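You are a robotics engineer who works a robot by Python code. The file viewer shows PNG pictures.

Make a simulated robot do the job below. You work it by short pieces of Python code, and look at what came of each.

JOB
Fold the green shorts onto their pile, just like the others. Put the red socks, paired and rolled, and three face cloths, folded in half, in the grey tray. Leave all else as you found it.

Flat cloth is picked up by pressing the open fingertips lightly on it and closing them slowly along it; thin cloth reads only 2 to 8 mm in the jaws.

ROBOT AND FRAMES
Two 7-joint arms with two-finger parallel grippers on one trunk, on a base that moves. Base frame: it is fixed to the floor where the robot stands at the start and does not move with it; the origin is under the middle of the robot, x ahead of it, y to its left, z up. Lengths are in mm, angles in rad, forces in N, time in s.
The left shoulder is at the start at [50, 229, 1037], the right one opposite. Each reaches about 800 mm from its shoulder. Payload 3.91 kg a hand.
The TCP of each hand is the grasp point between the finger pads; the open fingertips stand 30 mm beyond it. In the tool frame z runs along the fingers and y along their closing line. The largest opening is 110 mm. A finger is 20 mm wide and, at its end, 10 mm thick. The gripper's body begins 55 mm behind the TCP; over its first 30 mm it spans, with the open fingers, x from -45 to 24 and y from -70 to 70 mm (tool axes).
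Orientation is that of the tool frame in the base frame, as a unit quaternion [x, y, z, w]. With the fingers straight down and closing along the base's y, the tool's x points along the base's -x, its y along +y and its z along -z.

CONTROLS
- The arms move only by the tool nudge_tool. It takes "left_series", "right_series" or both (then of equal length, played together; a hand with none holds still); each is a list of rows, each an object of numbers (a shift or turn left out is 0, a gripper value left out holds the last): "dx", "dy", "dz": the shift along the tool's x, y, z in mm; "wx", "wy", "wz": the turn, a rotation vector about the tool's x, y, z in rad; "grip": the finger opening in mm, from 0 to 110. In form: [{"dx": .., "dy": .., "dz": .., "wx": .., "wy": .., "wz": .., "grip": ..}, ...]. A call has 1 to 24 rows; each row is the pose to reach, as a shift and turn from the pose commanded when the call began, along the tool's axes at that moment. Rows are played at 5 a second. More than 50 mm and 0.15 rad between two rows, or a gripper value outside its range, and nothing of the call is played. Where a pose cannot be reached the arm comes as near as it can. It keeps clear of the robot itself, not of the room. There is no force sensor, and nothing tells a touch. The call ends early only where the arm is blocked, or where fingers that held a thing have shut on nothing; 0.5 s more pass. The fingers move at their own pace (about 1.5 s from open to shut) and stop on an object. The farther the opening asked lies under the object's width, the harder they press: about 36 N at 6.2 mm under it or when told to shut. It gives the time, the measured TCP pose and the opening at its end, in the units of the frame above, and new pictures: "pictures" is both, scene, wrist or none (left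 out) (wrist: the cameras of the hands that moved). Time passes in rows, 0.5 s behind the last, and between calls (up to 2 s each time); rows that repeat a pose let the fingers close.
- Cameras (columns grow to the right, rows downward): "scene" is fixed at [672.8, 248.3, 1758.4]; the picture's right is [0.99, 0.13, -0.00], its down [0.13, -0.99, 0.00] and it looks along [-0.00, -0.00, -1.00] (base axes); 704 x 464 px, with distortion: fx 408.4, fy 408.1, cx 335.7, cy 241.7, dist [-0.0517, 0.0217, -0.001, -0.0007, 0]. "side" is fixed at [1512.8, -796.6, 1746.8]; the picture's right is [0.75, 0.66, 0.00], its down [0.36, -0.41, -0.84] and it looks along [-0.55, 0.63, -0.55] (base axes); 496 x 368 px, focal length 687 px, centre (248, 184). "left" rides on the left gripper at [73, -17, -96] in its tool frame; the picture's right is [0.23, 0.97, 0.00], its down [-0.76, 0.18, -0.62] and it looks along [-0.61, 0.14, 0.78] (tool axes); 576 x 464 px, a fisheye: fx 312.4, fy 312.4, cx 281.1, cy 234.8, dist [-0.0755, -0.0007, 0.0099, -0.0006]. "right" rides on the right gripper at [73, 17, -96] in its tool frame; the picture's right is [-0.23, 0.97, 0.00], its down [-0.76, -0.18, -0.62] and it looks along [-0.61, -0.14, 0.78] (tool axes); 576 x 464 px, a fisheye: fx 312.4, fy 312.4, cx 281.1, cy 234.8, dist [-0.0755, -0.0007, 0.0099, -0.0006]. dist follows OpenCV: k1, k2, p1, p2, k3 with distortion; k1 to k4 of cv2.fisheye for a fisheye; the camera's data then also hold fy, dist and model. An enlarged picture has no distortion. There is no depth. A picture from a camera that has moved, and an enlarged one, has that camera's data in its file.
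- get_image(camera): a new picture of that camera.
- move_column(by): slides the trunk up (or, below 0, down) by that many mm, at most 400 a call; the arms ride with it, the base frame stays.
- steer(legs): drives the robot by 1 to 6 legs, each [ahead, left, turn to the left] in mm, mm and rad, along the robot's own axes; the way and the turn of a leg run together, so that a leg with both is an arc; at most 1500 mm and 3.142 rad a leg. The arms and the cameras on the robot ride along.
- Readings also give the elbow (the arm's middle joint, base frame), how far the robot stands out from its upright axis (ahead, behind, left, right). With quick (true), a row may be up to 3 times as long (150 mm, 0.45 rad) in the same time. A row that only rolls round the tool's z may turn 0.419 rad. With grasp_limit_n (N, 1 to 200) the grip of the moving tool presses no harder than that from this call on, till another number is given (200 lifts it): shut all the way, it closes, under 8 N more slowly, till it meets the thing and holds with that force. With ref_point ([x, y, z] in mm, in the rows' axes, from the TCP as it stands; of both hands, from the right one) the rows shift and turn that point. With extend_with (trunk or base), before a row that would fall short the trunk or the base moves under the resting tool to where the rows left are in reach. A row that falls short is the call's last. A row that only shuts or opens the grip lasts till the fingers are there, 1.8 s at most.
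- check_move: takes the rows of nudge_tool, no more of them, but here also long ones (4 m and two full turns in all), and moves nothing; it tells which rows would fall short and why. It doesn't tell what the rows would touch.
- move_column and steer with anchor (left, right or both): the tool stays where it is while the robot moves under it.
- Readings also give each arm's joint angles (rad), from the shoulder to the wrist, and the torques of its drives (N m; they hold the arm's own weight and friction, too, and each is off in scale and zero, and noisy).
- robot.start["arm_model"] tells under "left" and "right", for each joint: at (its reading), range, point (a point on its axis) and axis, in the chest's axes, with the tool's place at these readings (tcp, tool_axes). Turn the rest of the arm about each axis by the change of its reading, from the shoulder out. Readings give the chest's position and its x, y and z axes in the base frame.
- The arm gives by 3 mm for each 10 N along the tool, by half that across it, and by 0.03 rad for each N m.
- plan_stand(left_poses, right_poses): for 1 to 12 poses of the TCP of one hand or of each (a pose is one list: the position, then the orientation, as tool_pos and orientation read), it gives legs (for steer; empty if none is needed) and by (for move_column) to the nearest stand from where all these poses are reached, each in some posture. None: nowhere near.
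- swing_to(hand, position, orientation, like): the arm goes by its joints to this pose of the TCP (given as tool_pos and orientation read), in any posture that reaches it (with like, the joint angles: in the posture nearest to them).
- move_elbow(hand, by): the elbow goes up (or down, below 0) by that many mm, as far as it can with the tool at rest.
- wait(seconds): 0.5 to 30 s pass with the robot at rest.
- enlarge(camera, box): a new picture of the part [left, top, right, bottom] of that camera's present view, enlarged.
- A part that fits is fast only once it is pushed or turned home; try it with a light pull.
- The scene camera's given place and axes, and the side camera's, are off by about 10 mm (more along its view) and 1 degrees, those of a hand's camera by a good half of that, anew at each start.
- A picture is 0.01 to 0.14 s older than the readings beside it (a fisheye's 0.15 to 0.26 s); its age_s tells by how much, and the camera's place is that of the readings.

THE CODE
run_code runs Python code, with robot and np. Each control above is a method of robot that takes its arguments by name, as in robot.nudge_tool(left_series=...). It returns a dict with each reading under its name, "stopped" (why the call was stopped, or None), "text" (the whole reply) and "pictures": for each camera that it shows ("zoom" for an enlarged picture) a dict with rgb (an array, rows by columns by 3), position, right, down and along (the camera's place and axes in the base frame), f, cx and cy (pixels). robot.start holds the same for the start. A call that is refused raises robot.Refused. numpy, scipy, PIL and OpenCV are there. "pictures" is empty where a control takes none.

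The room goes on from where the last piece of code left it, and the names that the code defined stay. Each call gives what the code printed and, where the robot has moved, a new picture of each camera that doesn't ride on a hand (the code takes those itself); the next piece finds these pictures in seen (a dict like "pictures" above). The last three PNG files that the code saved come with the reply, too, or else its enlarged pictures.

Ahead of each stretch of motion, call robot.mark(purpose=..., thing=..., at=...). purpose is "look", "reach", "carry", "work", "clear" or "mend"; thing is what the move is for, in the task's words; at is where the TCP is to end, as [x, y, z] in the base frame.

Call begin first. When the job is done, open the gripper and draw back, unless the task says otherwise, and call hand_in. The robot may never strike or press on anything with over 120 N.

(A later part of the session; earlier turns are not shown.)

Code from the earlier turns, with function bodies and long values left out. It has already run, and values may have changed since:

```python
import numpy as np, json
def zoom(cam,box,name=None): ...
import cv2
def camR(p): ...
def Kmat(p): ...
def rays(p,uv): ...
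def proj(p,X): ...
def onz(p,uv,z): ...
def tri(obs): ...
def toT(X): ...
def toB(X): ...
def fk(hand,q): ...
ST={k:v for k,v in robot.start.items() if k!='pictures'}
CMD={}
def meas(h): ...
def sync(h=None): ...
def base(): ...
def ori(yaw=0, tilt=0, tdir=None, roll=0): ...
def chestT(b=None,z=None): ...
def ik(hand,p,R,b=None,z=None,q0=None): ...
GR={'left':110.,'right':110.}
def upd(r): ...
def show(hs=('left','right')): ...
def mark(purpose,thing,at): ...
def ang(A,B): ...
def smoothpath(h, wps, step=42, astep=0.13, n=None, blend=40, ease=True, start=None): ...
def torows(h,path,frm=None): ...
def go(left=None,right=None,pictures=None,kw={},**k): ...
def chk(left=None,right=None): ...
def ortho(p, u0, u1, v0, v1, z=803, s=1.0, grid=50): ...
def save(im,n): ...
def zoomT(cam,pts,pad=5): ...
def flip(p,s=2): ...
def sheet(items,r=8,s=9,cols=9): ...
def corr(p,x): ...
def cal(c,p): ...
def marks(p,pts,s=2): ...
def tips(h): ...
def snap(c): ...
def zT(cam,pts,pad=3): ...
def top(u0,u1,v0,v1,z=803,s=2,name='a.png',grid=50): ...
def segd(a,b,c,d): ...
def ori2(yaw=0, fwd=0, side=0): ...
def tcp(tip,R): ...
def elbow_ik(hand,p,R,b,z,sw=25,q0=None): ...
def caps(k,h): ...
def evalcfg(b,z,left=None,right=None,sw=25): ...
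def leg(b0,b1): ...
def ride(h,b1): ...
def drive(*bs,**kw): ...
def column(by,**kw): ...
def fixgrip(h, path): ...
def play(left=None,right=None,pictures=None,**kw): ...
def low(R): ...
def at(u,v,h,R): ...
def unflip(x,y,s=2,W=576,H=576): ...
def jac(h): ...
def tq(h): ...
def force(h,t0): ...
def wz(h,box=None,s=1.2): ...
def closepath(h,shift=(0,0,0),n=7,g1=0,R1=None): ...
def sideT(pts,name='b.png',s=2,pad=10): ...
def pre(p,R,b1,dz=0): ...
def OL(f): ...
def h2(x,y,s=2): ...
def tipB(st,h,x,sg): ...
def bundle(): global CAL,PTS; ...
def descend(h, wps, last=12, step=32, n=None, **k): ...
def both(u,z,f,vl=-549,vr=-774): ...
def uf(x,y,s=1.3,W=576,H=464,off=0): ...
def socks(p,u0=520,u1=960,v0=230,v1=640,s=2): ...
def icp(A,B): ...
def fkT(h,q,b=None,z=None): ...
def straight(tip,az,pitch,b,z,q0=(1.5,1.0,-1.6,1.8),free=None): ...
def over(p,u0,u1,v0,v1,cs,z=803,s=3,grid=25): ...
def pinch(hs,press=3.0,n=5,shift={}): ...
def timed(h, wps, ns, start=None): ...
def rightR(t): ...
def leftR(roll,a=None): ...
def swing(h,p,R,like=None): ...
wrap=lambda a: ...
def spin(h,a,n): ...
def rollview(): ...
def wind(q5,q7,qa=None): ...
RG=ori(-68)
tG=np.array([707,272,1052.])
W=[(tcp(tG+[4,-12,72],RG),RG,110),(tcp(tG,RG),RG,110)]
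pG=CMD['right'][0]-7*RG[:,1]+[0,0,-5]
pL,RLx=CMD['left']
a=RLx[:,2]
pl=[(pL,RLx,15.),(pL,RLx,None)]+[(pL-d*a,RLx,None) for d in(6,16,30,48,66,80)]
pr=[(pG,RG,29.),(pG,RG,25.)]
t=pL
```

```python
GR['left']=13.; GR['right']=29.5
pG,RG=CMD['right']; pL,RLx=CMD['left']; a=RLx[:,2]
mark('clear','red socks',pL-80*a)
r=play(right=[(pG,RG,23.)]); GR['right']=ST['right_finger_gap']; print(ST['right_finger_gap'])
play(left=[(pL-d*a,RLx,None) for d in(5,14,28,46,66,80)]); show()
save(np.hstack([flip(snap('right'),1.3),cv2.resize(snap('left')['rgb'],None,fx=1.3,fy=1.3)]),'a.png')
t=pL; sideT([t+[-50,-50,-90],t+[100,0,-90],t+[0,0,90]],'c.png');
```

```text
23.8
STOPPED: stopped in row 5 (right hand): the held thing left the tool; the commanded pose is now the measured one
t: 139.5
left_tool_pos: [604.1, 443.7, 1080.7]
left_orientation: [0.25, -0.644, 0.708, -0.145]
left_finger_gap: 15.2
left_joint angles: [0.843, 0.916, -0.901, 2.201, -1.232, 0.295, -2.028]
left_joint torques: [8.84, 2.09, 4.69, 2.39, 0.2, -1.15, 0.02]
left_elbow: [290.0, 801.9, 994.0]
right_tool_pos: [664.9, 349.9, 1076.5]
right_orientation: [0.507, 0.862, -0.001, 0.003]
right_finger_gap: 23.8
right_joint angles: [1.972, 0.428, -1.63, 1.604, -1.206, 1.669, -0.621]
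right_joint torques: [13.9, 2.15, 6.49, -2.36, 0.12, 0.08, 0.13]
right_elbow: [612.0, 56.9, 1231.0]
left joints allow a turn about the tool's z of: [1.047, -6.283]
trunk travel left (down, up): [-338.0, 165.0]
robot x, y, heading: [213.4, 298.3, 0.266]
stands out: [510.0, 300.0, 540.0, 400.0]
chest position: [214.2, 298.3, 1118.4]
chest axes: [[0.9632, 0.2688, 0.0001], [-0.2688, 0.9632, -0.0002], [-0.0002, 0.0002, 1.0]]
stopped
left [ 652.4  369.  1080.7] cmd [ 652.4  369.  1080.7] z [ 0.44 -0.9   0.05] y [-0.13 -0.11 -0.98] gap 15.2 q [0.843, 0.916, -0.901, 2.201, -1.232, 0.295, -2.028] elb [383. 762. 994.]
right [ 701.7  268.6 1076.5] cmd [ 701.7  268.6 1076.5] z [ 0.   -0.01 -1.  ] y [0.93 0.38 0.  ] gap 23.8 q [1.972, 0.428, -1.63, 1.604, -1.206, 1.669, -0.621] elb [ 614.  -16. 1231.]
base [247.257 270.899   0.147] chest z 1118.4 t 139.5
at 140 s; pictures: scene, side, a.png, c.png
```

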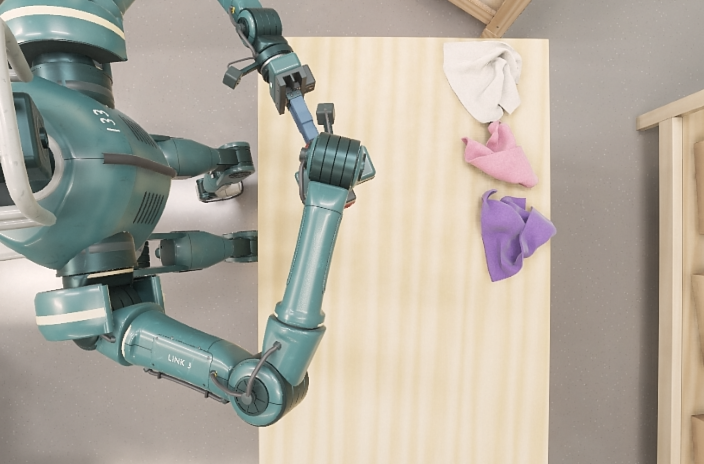

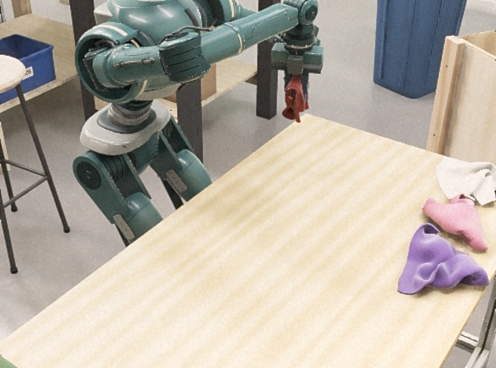

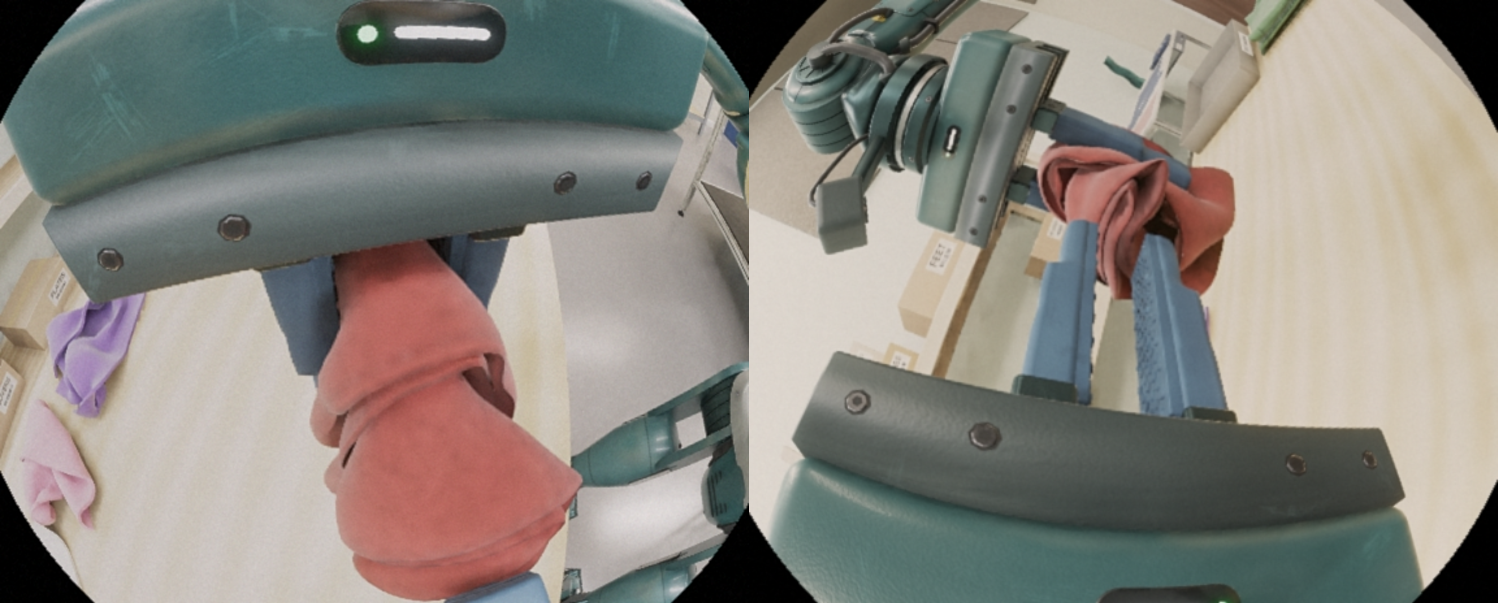

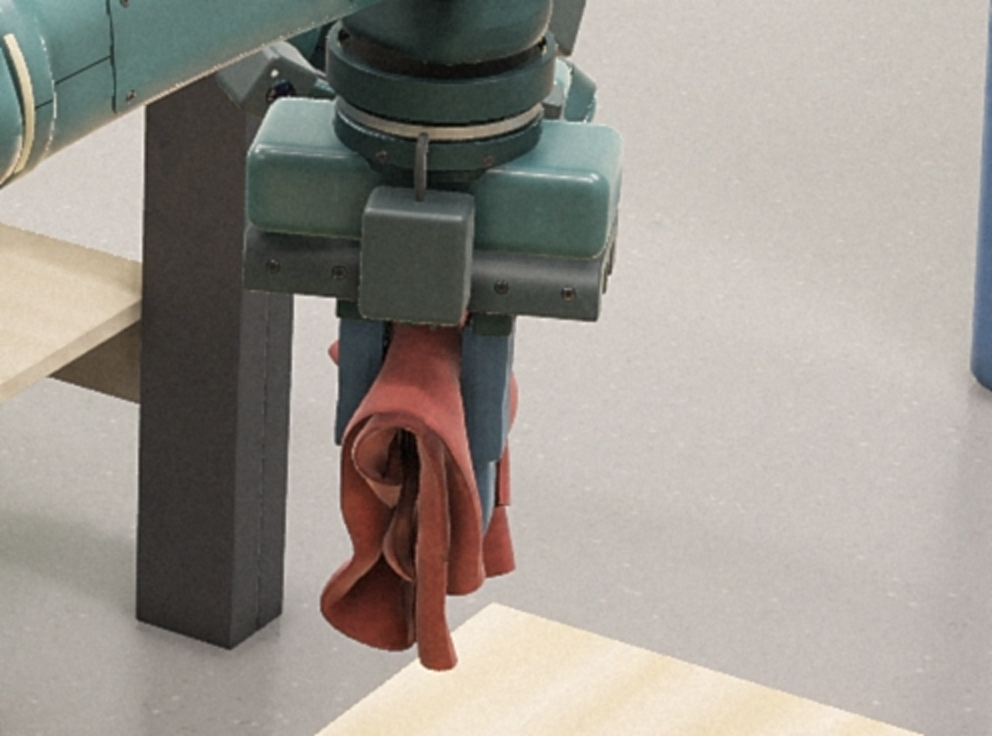

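```python
pG,RG=CMD['right']; GR['right']=23.8; GR['left']=15.
mark('carry','red socks',pG)
r=play(right=[(pG,RG,16.)]); GR['right']=16.; print(ST['right_finger_gap'])
b5=(290,-560,0)
RT1=ori2(0,15,0); RT2=ori2(0,15,-35)
evalcfg(b5,1118,None,(tcp((950,-790,930),RT1),RT1)); evalcfg(b5,1118,None,(tcp((950,-790,825),RT2),RT2))
Rpk=ori(8,20); ppk=np.array([665,560,1010.])
qpk,e,_=ik('left',ppk,Rpk,q0=[1.7,.9,-1.65,1.9,1.3,-1.3,.9]); print(qpk,e)
def simswing(h,q1,o):
    q0=np.array(ST[h+'_joint angles']); kr=dict(zip(('p','R'),meas(o))); kr.update(S=fkT(o,ST[o+'_joint angles'])[2][1],E=toT(ST[o+'_elbow']),W=kr['p']-190*kr['R'][:,2])
    for s in np.linspace(0,1,9):
        p,R,pts=fkT(h,q0+(q1-q0)*s); k=dict(p=p,R=R,S=pts[1],E=pts[3],W=pts[5]); t=p+30*R[:,2]
        d=min(segd(a,b_,c,d)-r-r2 for a,b_,r in caps(k,h)+[(p-55*R[:,2],t,20)] for c,d,r2 in caps(kr,o)+[(kr['p'],kr['p'],60)])
        print(t.round(),R[:,2].round(2),'to other %.0f'%d)
simswing('left',qpk,'right')
```

```text
18.8
(290, -560, 0) 1118 r: L554 e0 body248 q[ 1.8  0.4 -2.1  1.  -1.3  1.2 -2.6] 
(290, -560, 0) 1118 r: L578 e0 body203 q[ 1.5  0.1 -2.   0.8 -1.9  1.4 -2.4] 
[ 1.801  0.989 -1.603  2.061  1.453 -1.482  1.065] 0.0
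[ 665.  342. 1082.] [ 0.44 -0.9   0.05] to other 2
[ 687.  353. 1132.] [ 0.51 -0.84  0.21] to other -4
[ 723.  377. 1160.] [ 0.64 -0.72  0.28] to other 4
[ 762.  410. 1161.] [ 0.8  -0.56  0.22] to other 50
[ 793.  447. 1137.] [ 0.91 -0.4   0.05] to other 73
[ 803.  483. 1095.] [ 0.95 -0.25 -0.21] to other 96
[ 787.  516. 1046.] [ 0.86 -0.11 -0.5 ] to other 117
[ 742.  543. 1004.] [ 0.65 -0.01 -0.76] to other 126
[675. 561. 982.] [ 0.34  0.05 -0.94] to other 133
at 140 s; pictures: scene, side
```

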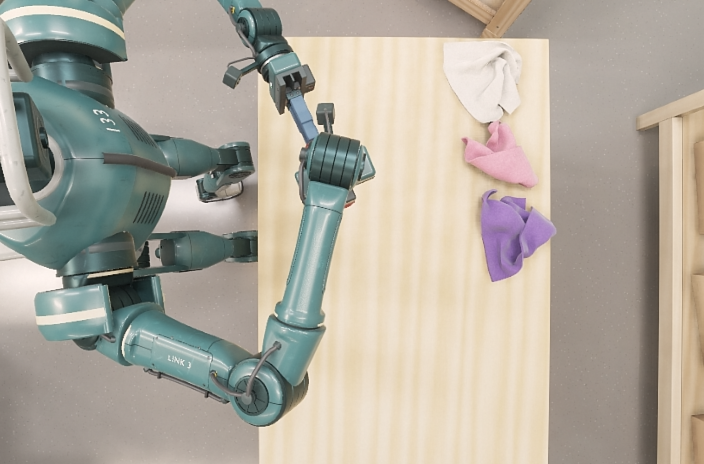

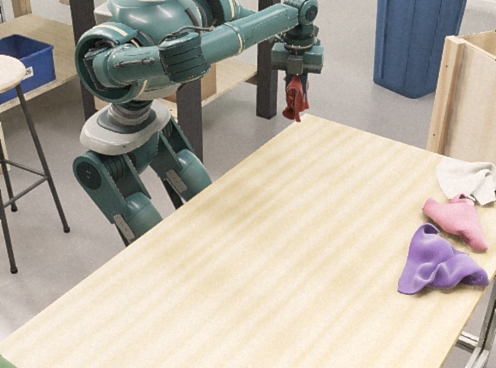

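```python
pr_,Rr_=pre(tcp((900,-785,1010),RT1),RT1,b5)
mark('carry','red socks',pr_); go(right=[(CMD['right'][0]+[25,-60,0],RG),(pr_,Rr_)],step=40,astep=.14); show(['right'])
Rq=ori(-25,25); ppk,Rpk=pre(at(720,-400,220,Rq),Rq,b5)
qpk,e,_=ik('left',ppk,Rpk,q0=[1.8,.8,-1.6,1.9,1.3,-1.3,.6]); print(qpk,e); simswing('left',qpk,'right')
mark('clear','red socks',ppk); swing('left',ppk,Rpk,qpk); show(['left'])
save(np.hstack([flip(snap('left'),1.3),flip(snap('right'),1.3)]),'a.png')
```

```text
right [ 876.7  136.3 1038.6] cmd [ 876.1  136.6 1039. ] z [ 0.26  0.04 -0.97] y [-0.14  0.99  0.  ] gap 18.2 q [1.815, 0.628, -1.641, 1.285, -1.562, 1.494, -2.473] elb [ 610.  -74. 1181.]
base [247.356 270.888   0.147] chest z 1118.4 t 143.3
[ 1.868  0.966 -1.524  2.188  1.565 -1.404  0.811] 0.0
[ 665.  342. 1082.] [ 0.44 -0.9   0.05] to other 190
[ 679.  348. 1141.] [ 0.48 -0.85  0.22] to other 186
[ 705.  365. 1178.] [ 0.59 -0.75  0.3 ] to other 189
[ 737.  388. 1188.] [ 0.74 -0.62  0.26] to other 193
[ 763.  412. 1172.] [ 0.86 -0.5   0.1 ] to other 198
[ 773.  434. 1137.] [ 0.91 -0.39 -0.14] to other 209
[ 757.  455. 1091.] [ 0.85 -0.29 -0.43] to other 233
[ 715.  474. 1050.] [ 0.68 -0.2  -0.71] to other 272
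[ 649.  492. 1023.] [ 0.41 -0.12 -0.91] to other 310
left [ 637.   495.3 1050.3] cmd [ 637.1  495.8 1050.5] z [ 0.41 -0.12 -0.91] y [0.28 0.96 0.  ] gap 15.2 q [1.812, 0.962, -1.463, 2.189, 1.546, -1.438, 0.815] elb [ 411.  773. 1167.]
base [247.356 270.888   0.147] chest z 1118.6 t 147.4
at 147 s; pictures: scene, side, a.png
```

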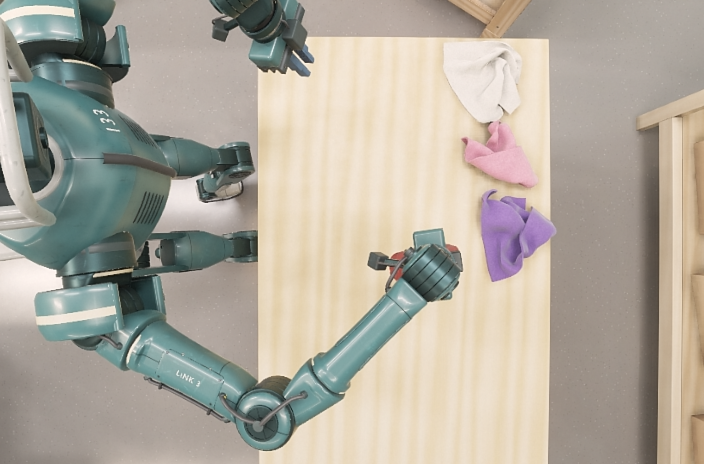

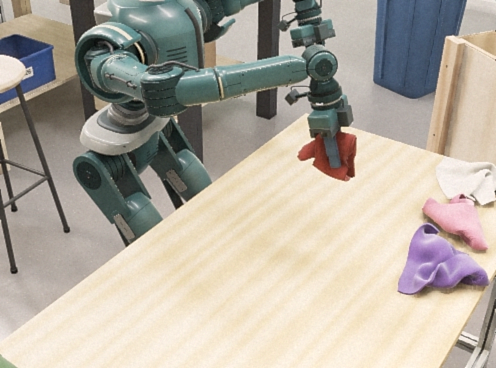

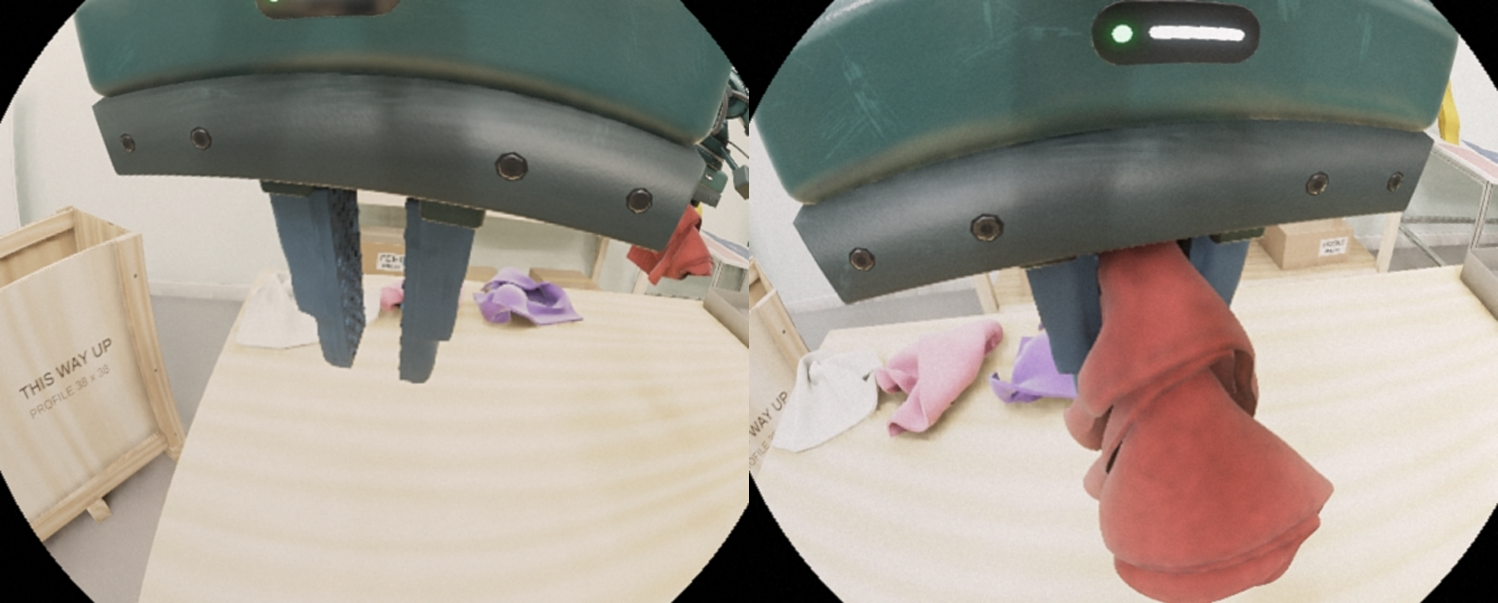

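```python
CZ1=zT('right',[(950,640,800),(1180,290,830),(990,350,800),(1140,620,850)]); save(flip(CZ1),'a.png')
CZ2=zT('left',[(1030,290,800),(1050,60,800),(1200,190,860)]); save(flip(CZ2),'b.png')
t=meas('right')[0]; SZ=sideT([t+[-80,-50,-90],t+[80,50,-90],t+[0,0,60]],'c.png')
mark('carry','red socks',ride('right',b5)); drive(b5); show()
```

```text
left [ 713.2 -394.3 1050.4] cmd [ 713.2 -394.3 1050.4] z [ 0.38 -0.18 -0.91] y [0.42 0.91 0.  ] gap 15.2 q [1.812, 0.962, -1.461, 2.189, 1.546, -1.436, 0.813] elb [ 531.  -86. 1167.]
right [ 896.4 -785.  1038.4] cmd [ 896.4 -785.  1038.4] z [ 0.26 -0.   -0.97] y [0.01 1.   0.  ] gap 18.2 q [1.815, 0.628, -1.639, 1.286, -1.562, 1.494, -2.473] elb [ 601. -952. 1181.]
base [ 292.867 -556.743    0.001] chest z 1118.6 t 154.9
at 155 s; pictures: scene, side, a.png, b.png, c.png
```

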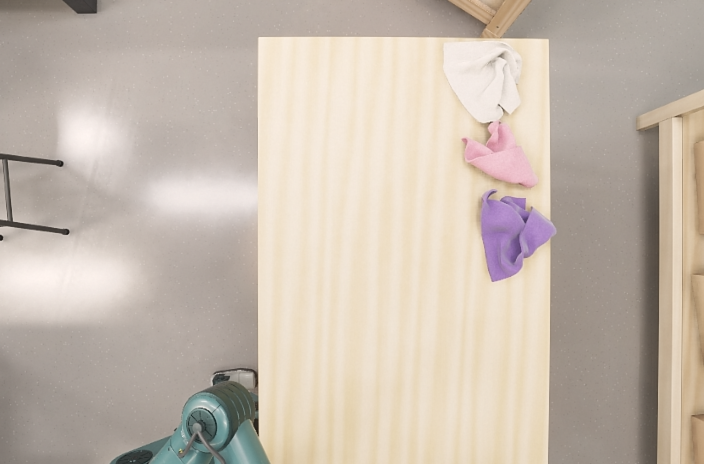

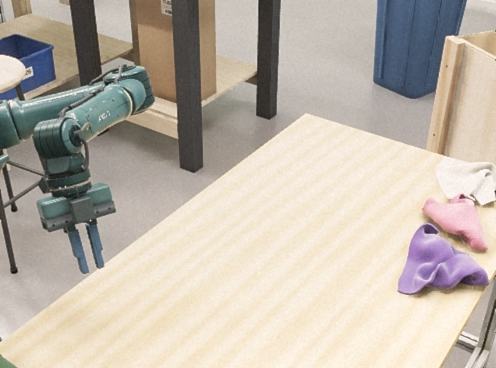

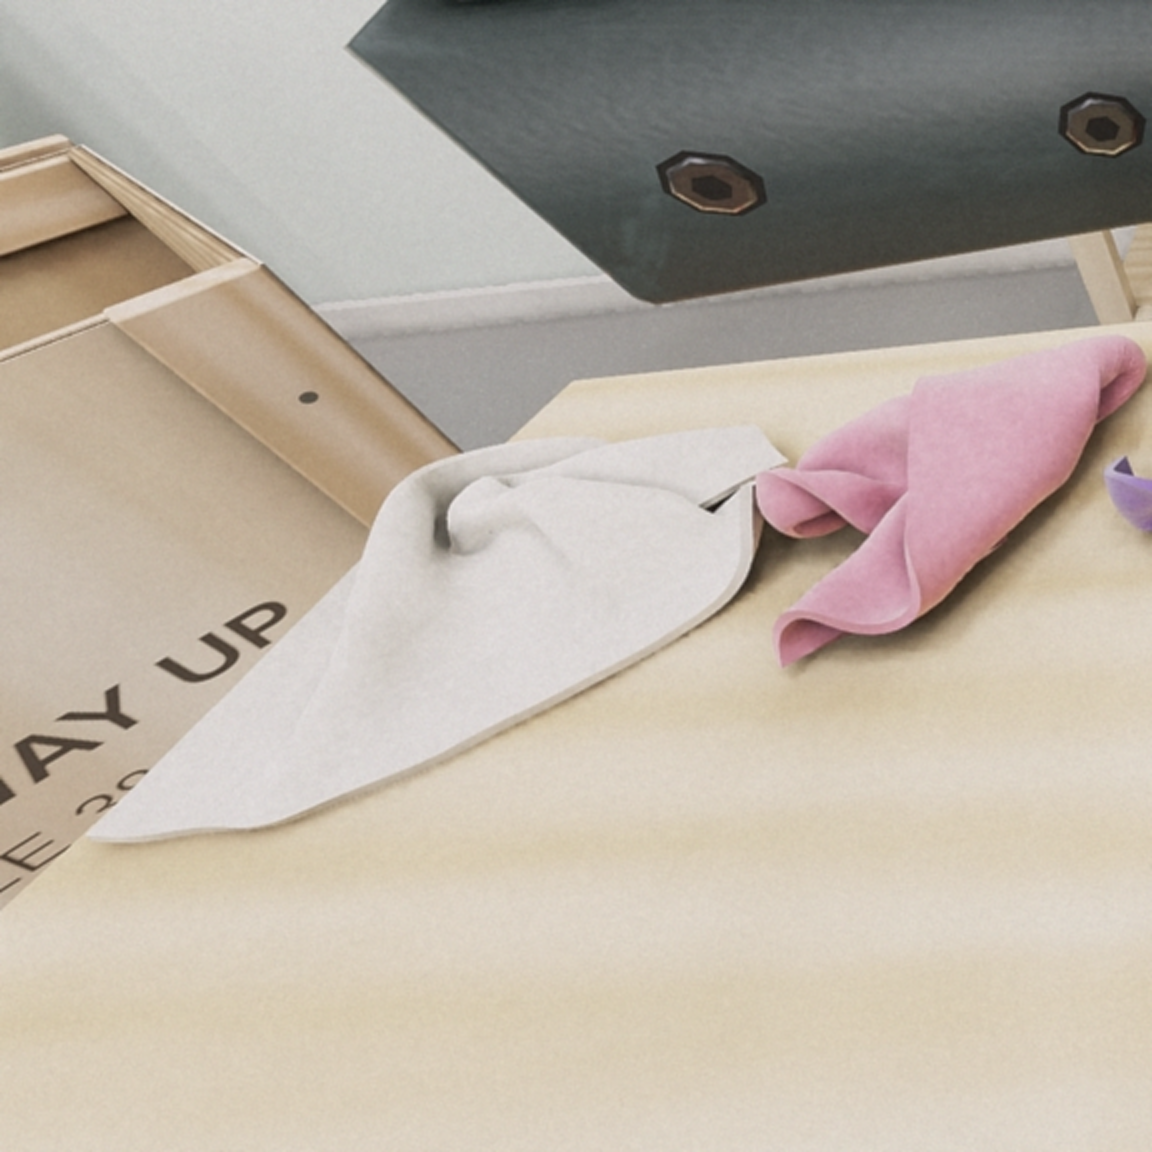

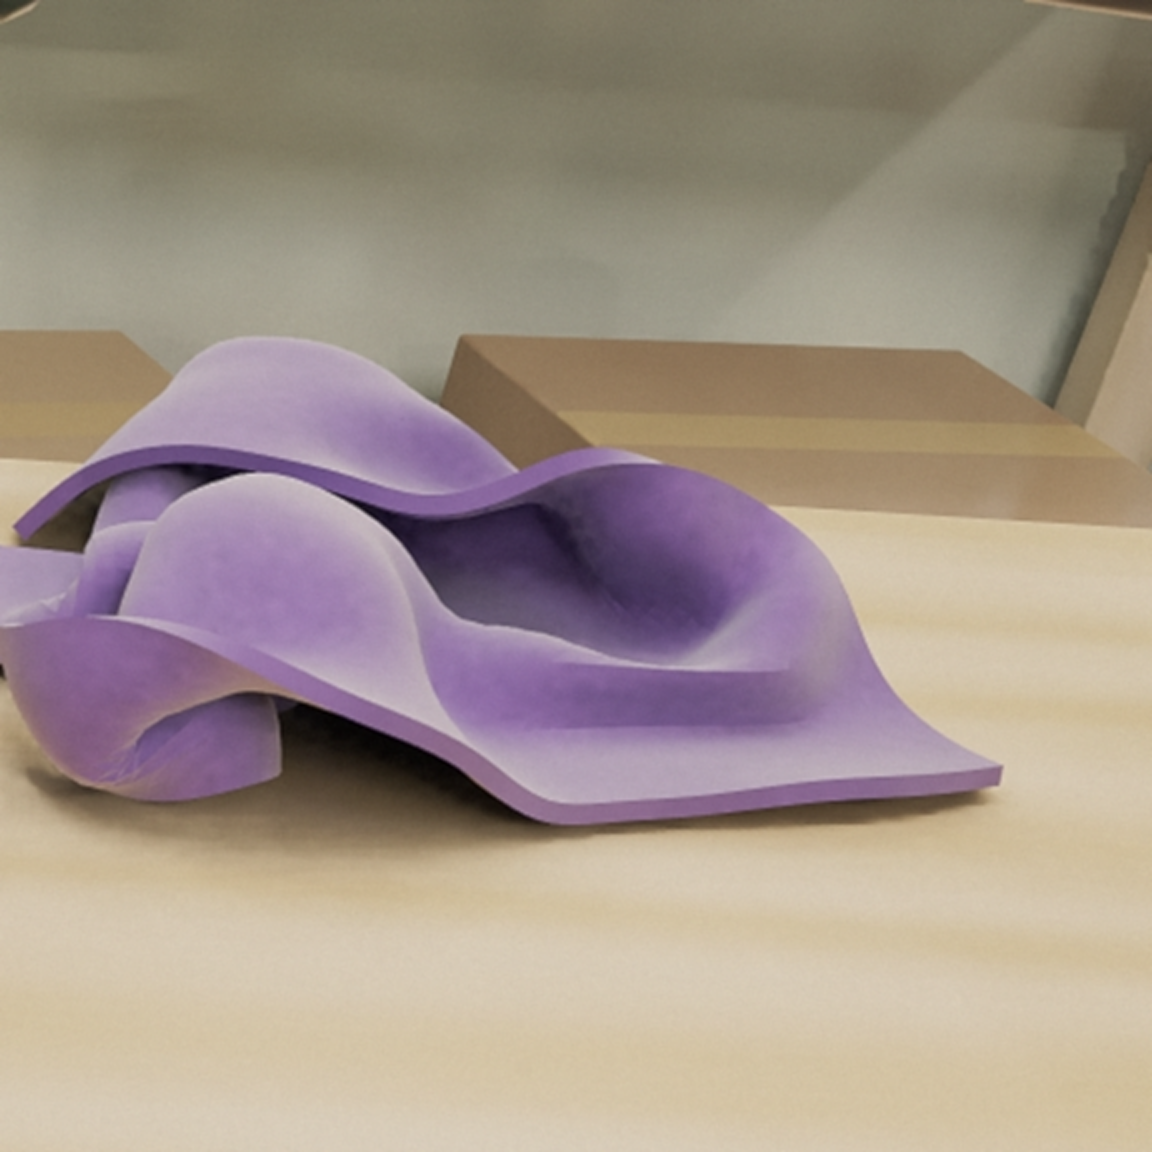

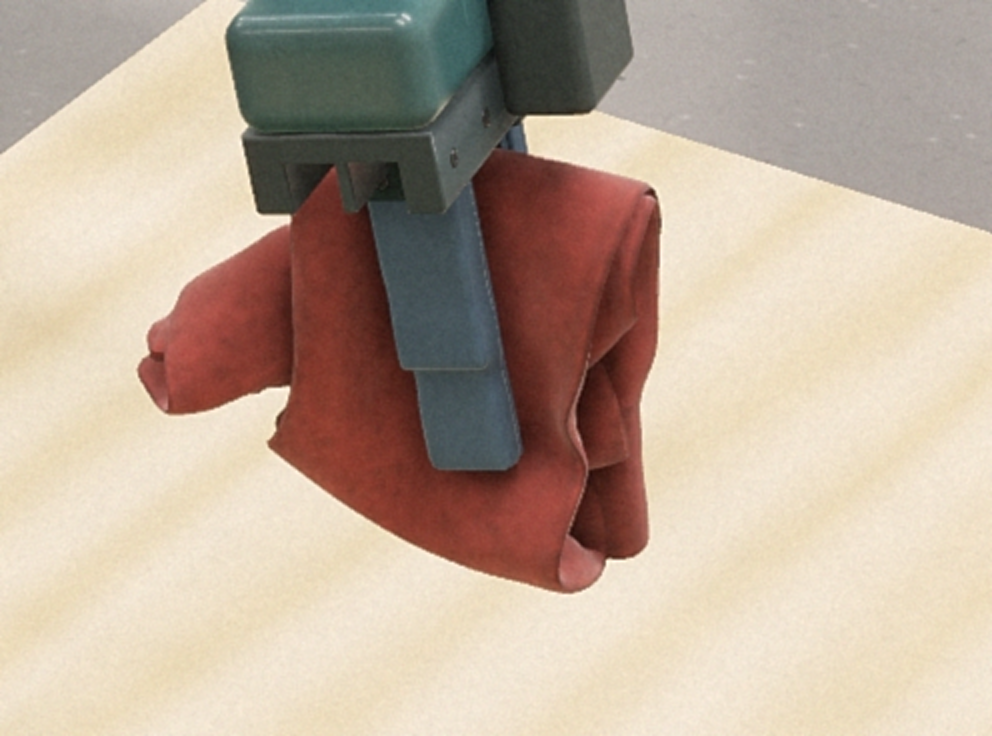

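```python
LA=snap('left'); RA=snap('right')
save(np.hstack([flip(LA,1.3),flip(RA,1.3)]),'a.png')
save(np.hstack([ortho(LA,800,1230,-880,-400,860,1.6,50),ortho(RA,800,1230,-880,-400,860,1.6,50)]),'b.png')
```

```text
at 155 s; pictures: a.png, b.png
```

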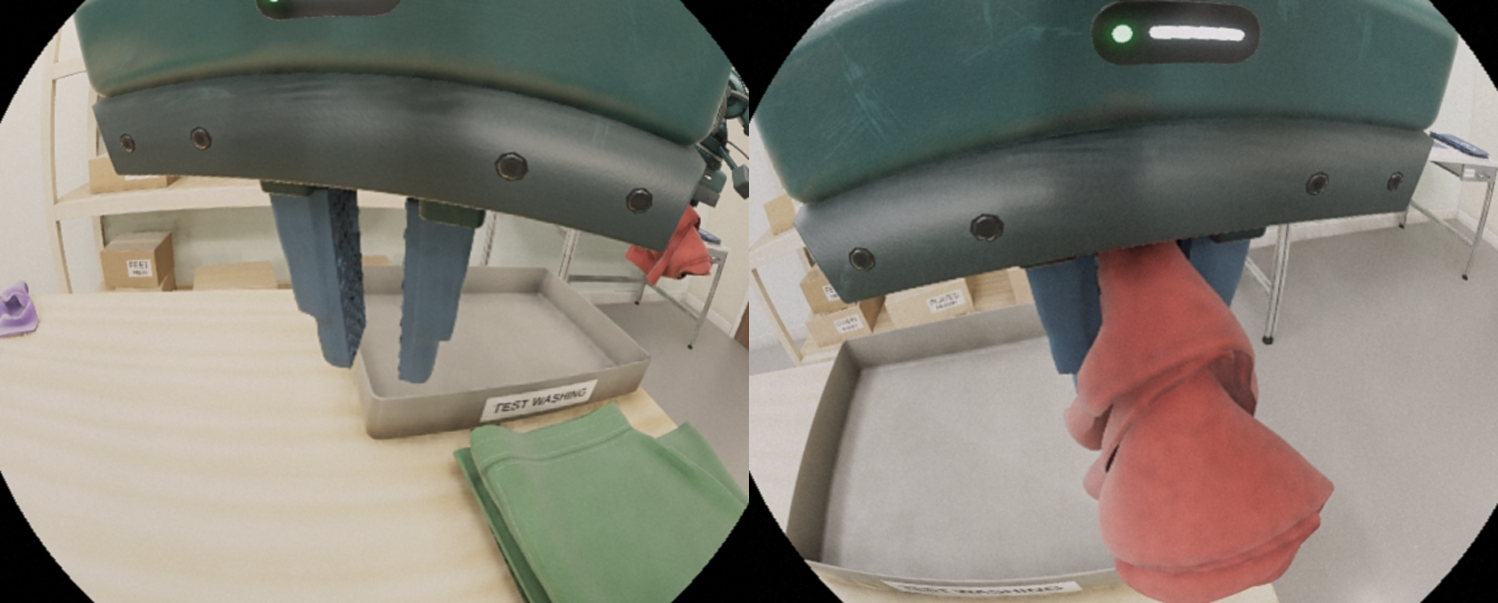

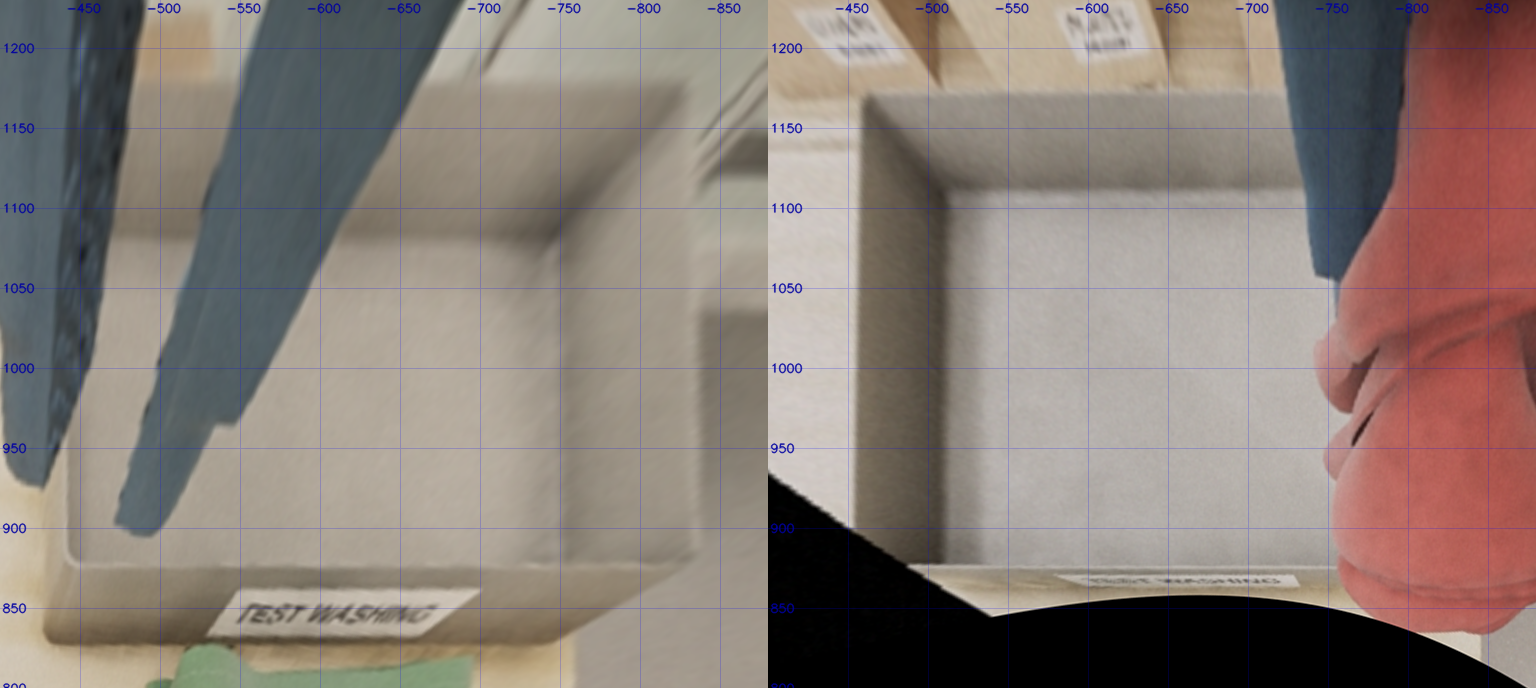

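```python
Ra=ori2(0,25,-18); Rb=ori2(0,22,-35)
W=[(tcp((982,-798,915),Ra),Ra),(tcp((980,-802,858),Rb),Rb),(tcp((974,-792,832),Rb),Rb)]
r=chk(right=W)
if 'every row' in r['text']:
    mark('carry','red socks',W[-1][0]); play(right=timed('right',W,[5,4,3])); show(['right'])
    save(np.hstack([flip(zT('left',[(880,-700,800),(1060,-850,800),(900,-850,900)]),1.2),flip(snap('right'),691/464)[:691]]),'a.png')
```

```text
every row is in reach
right [ 962.8 -775.3  854.7] cmd [ 962.8 -776.   854.8] z [ 0.38 -0.53 -0.76] y [ 0.    0.82 -0.57] gap 18.0 q [1.527, 0.202, -1.984, 0.88, -2.059, 1.325, -2.393] elb [ 653. -830. 1097.]
base [ 292.779 -556.632    0.001] chest z 1118.6 t 157.8
at 158 s; pictures: scene, side, a.png
```

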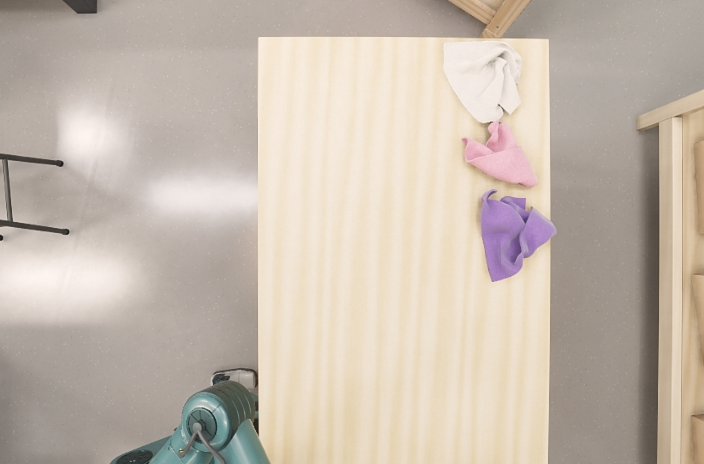

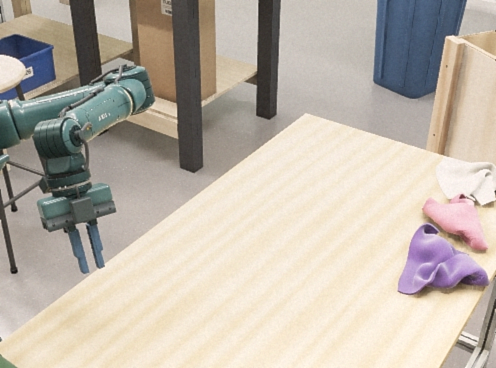

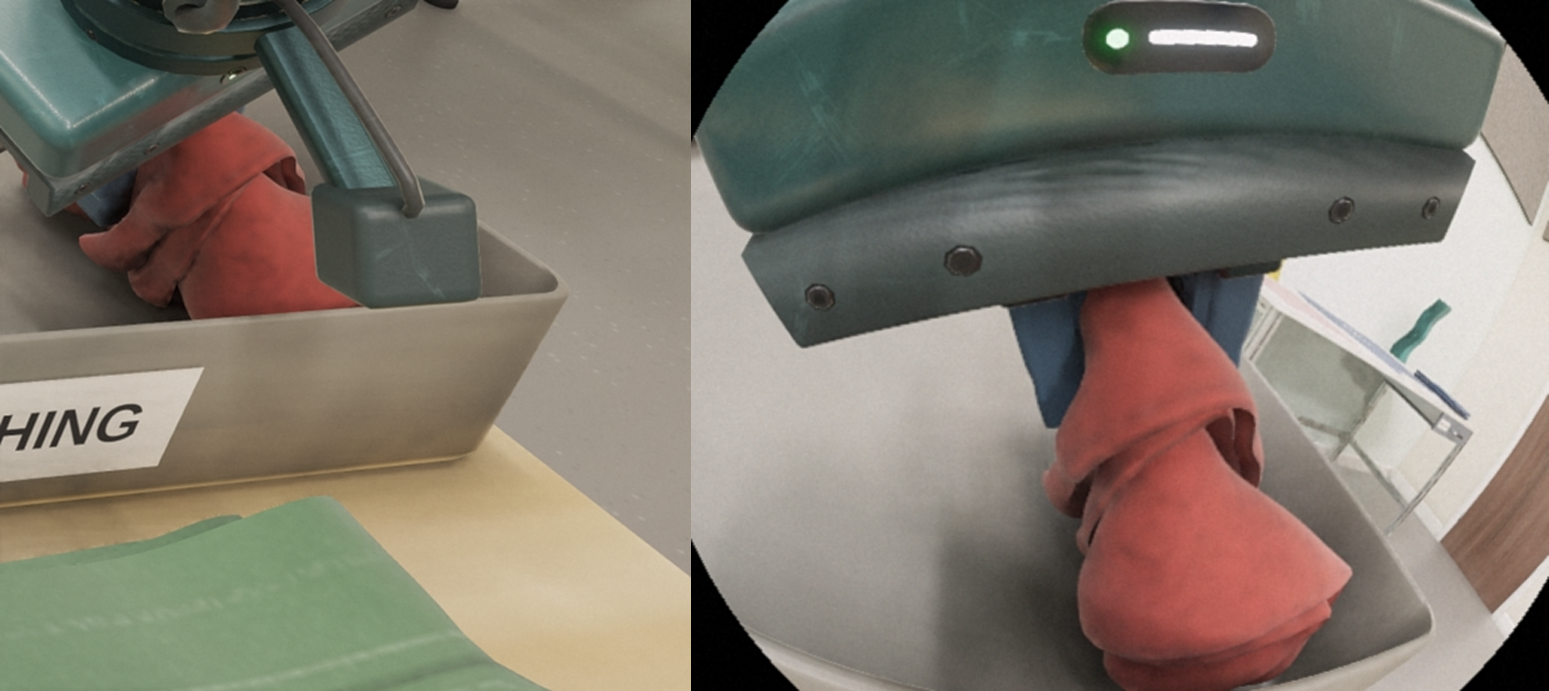

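```python
Rc_=ori2(0,16,-35)
W=[(CMD['right'][0],Rb,29),(tcp((945,-792,828),Rc_),Rc_,29)]
mark('carry','red socks',W[-1][0]); play(right=[(CMD['right'][0],Rb,29.)]+timed('right',W[1:],[5],start=(CMD['right'][0],Rb,29.))); show(['right'])
save(np.hstack([flip(zT('left',[(880,-700,800),(1060,-850,800),(900,-850,900)]),1.2),flip(snap('right'),691/464)[:691]]),'a.png')
```

```text
right [ 936.9 -775.7  852.2] cmd [ 936.7 -775.5  851.6] z [ 0.28 -0.55 -0.79] y [-0.    0.82 -0.57] gap 29.0 q [1.534, 0.22, -1.972, 0.932, -1.998, 1.428, -2.381] elb [ 653. -835. 1100.]
base [ 292.779 -556.632    0.001] chest z 1118.6 t 160.1
at 160 s; pictures: scene, side, a.png
```

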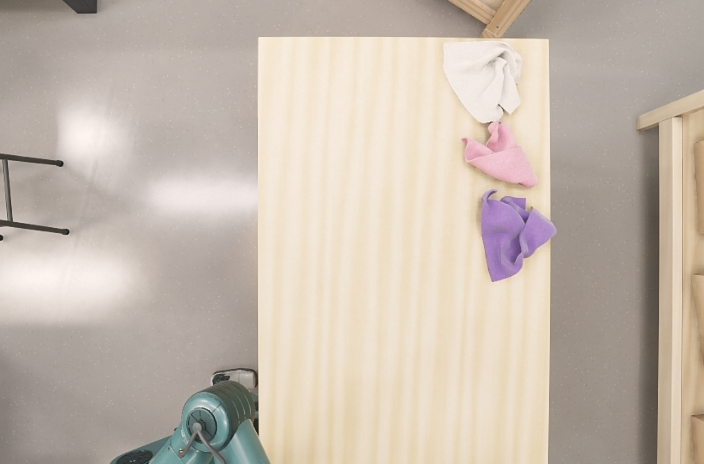

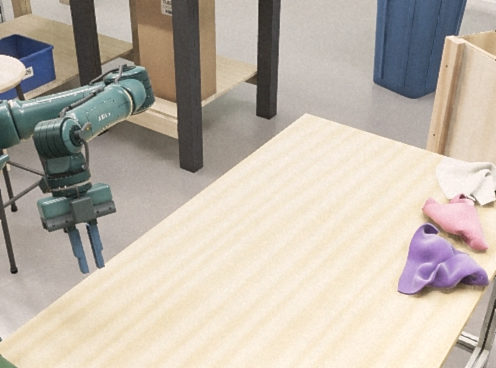

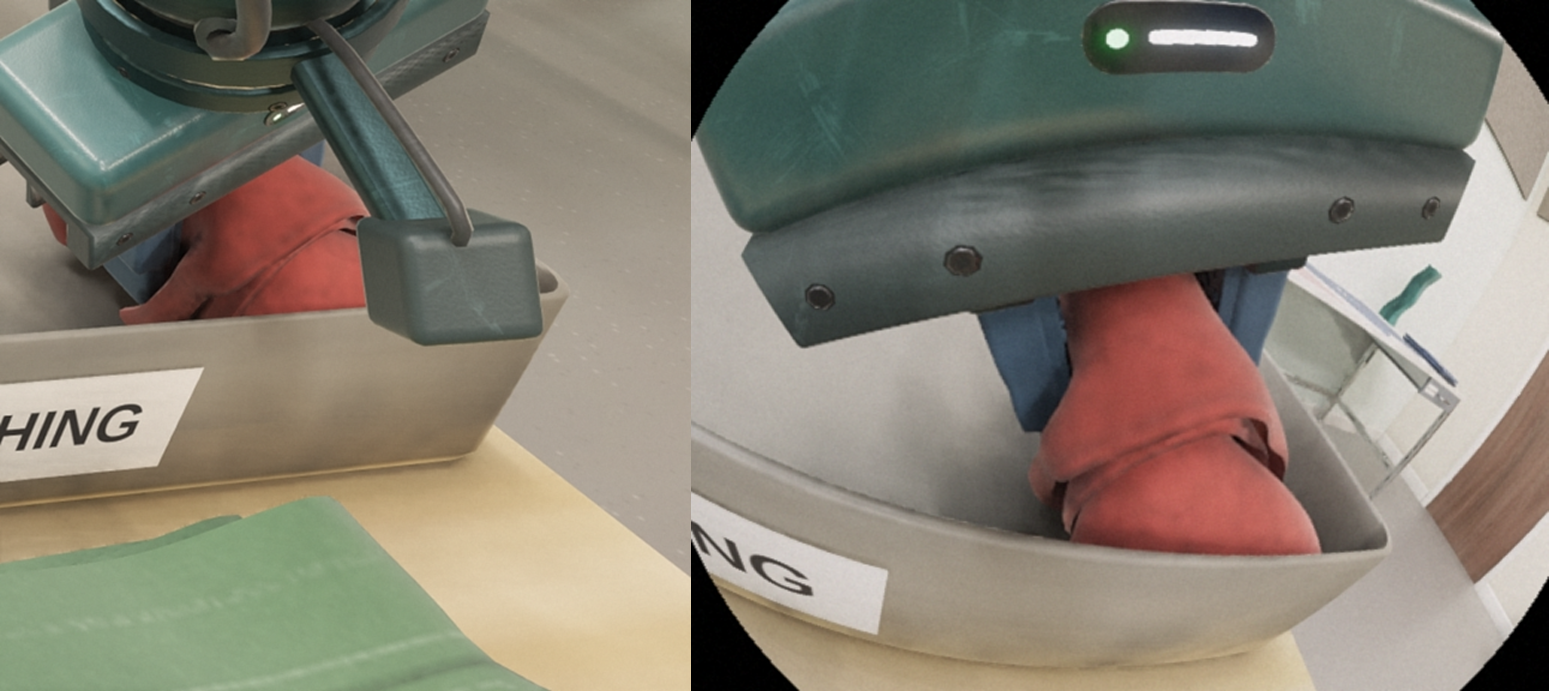

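```python
p0=CMD['right'][0]; zt=Rc_[:,2]
Rv=ori2(0,12,0); pv=tcp((900,-750,990),Rv)
pr=[(p0-3*zt,Rc_,40.),(p0-8*zt,Rc_,50.)]
pr+=timed('right',[(p0-40*zt+[0,5,-3],Rc_,50),(p0-95*zt,ori2(0,15,-28),50),(pv,Rv,50)],[3,3,4],start=pr[-1])
mark('clear','red socks',pv); play(right=pr); show(['right'])
RB=zT('right',[(880,-700,800),(1020,-850,800),(880,-850,860),(1020,-700,840)]); LB=zT('left',[(880,-700,800),(1060,-850,800),(900,-850,900)])
save(np.hstack([flip(LB,1.3),flip(RB,1.3)]),'a.png'); save(ortho(RB,860,1040,-860,-680,825,4,25),'b.png')
```

```text
right [ 893.6 -749.8 1020.4] cmd [ 893.8 -750.  1019.3] z [ 0.21  0.01 -0.98] y [-0.    1.    0.01] gap 50.5 q [1.754, 0.552, -1.593, 1.257, -1.578, 1.527, -2.433] elb [ 617. -932. 1168.]
base [ 292.779 -556.632    0.002] chest z 1118.6 t 163.1
at 163 s; pictures: scene, side, a.png, b.png
```

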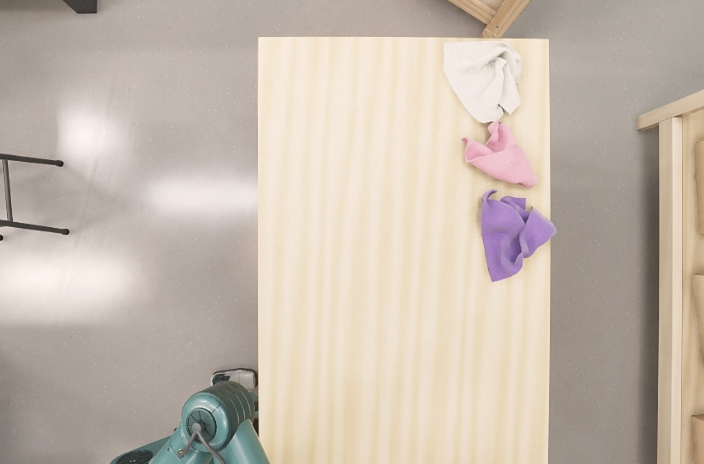

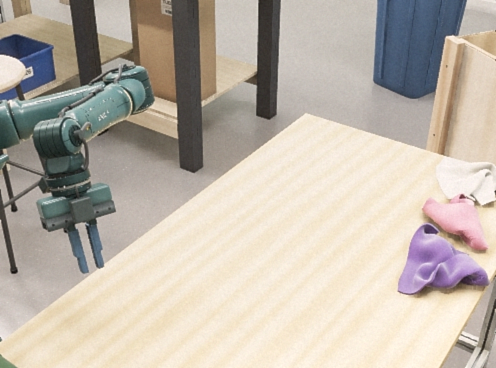

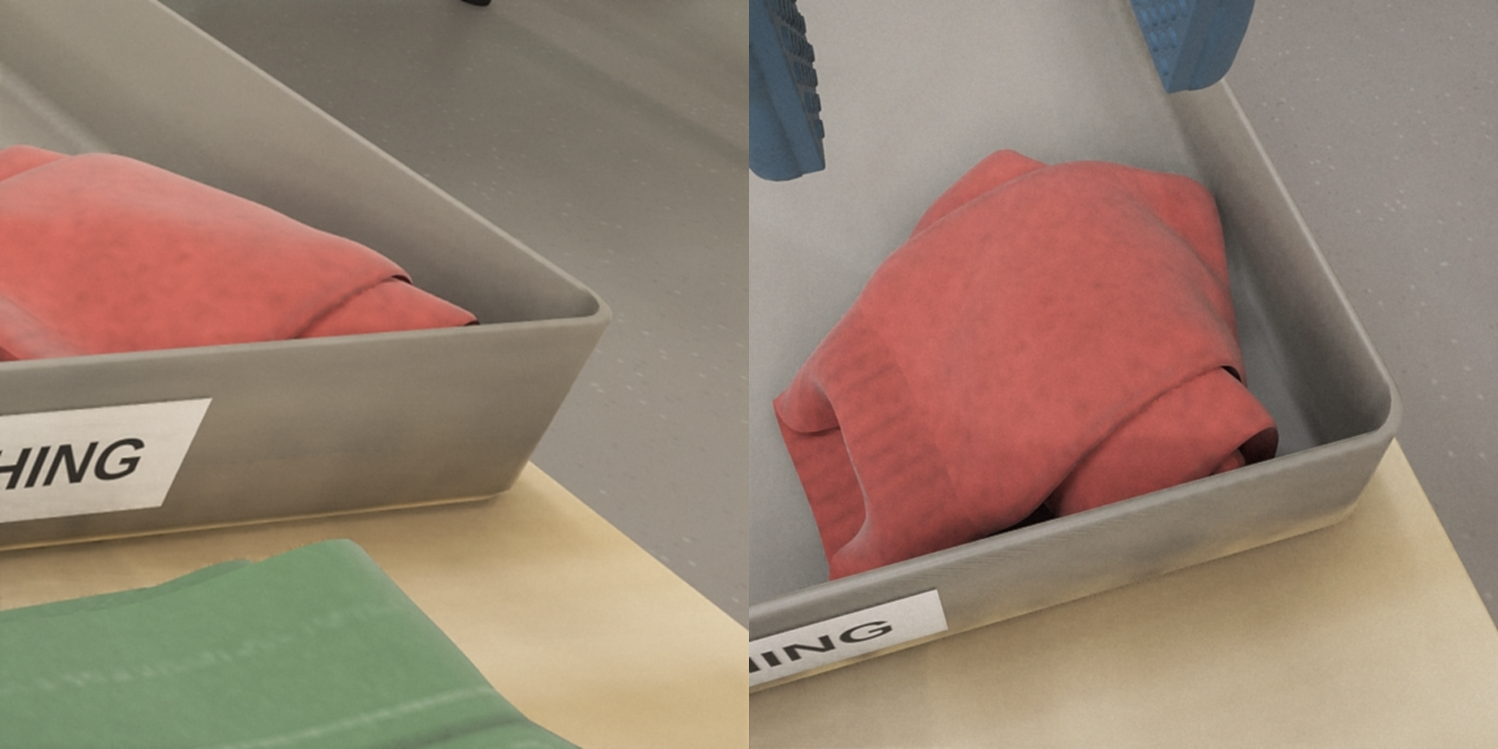

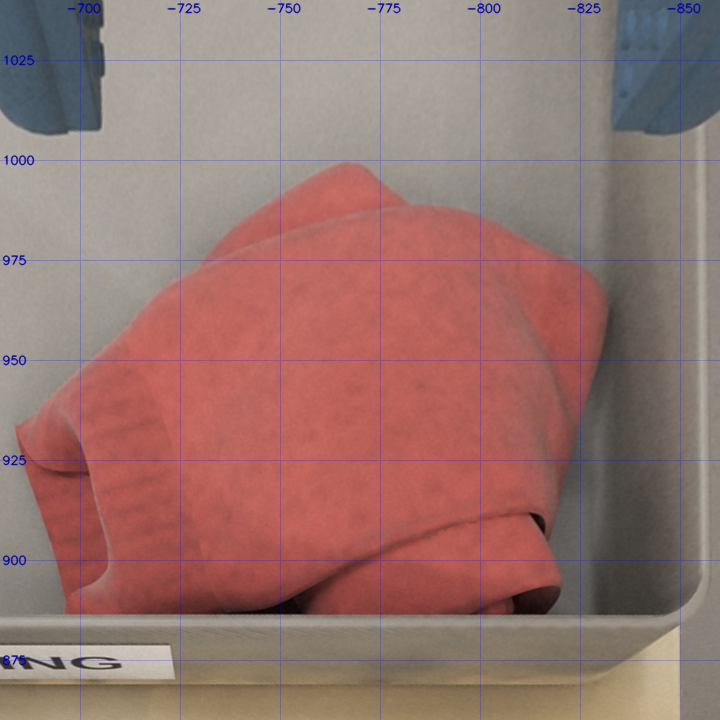

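```python
LB2=zT('left',[(880,-660,800),(1010,-850,800),(900,-850,880),(1010,-660,860)]); RB2=zT('right',[(880,-660,800),(1020,-850,800),(880,-850,860),(1020,-660,840)])
save(flip(LB2),'a.png'); save(flip(RB2),'b.png')
```

```text
at 163 s; pictures: a.png, b.png
```

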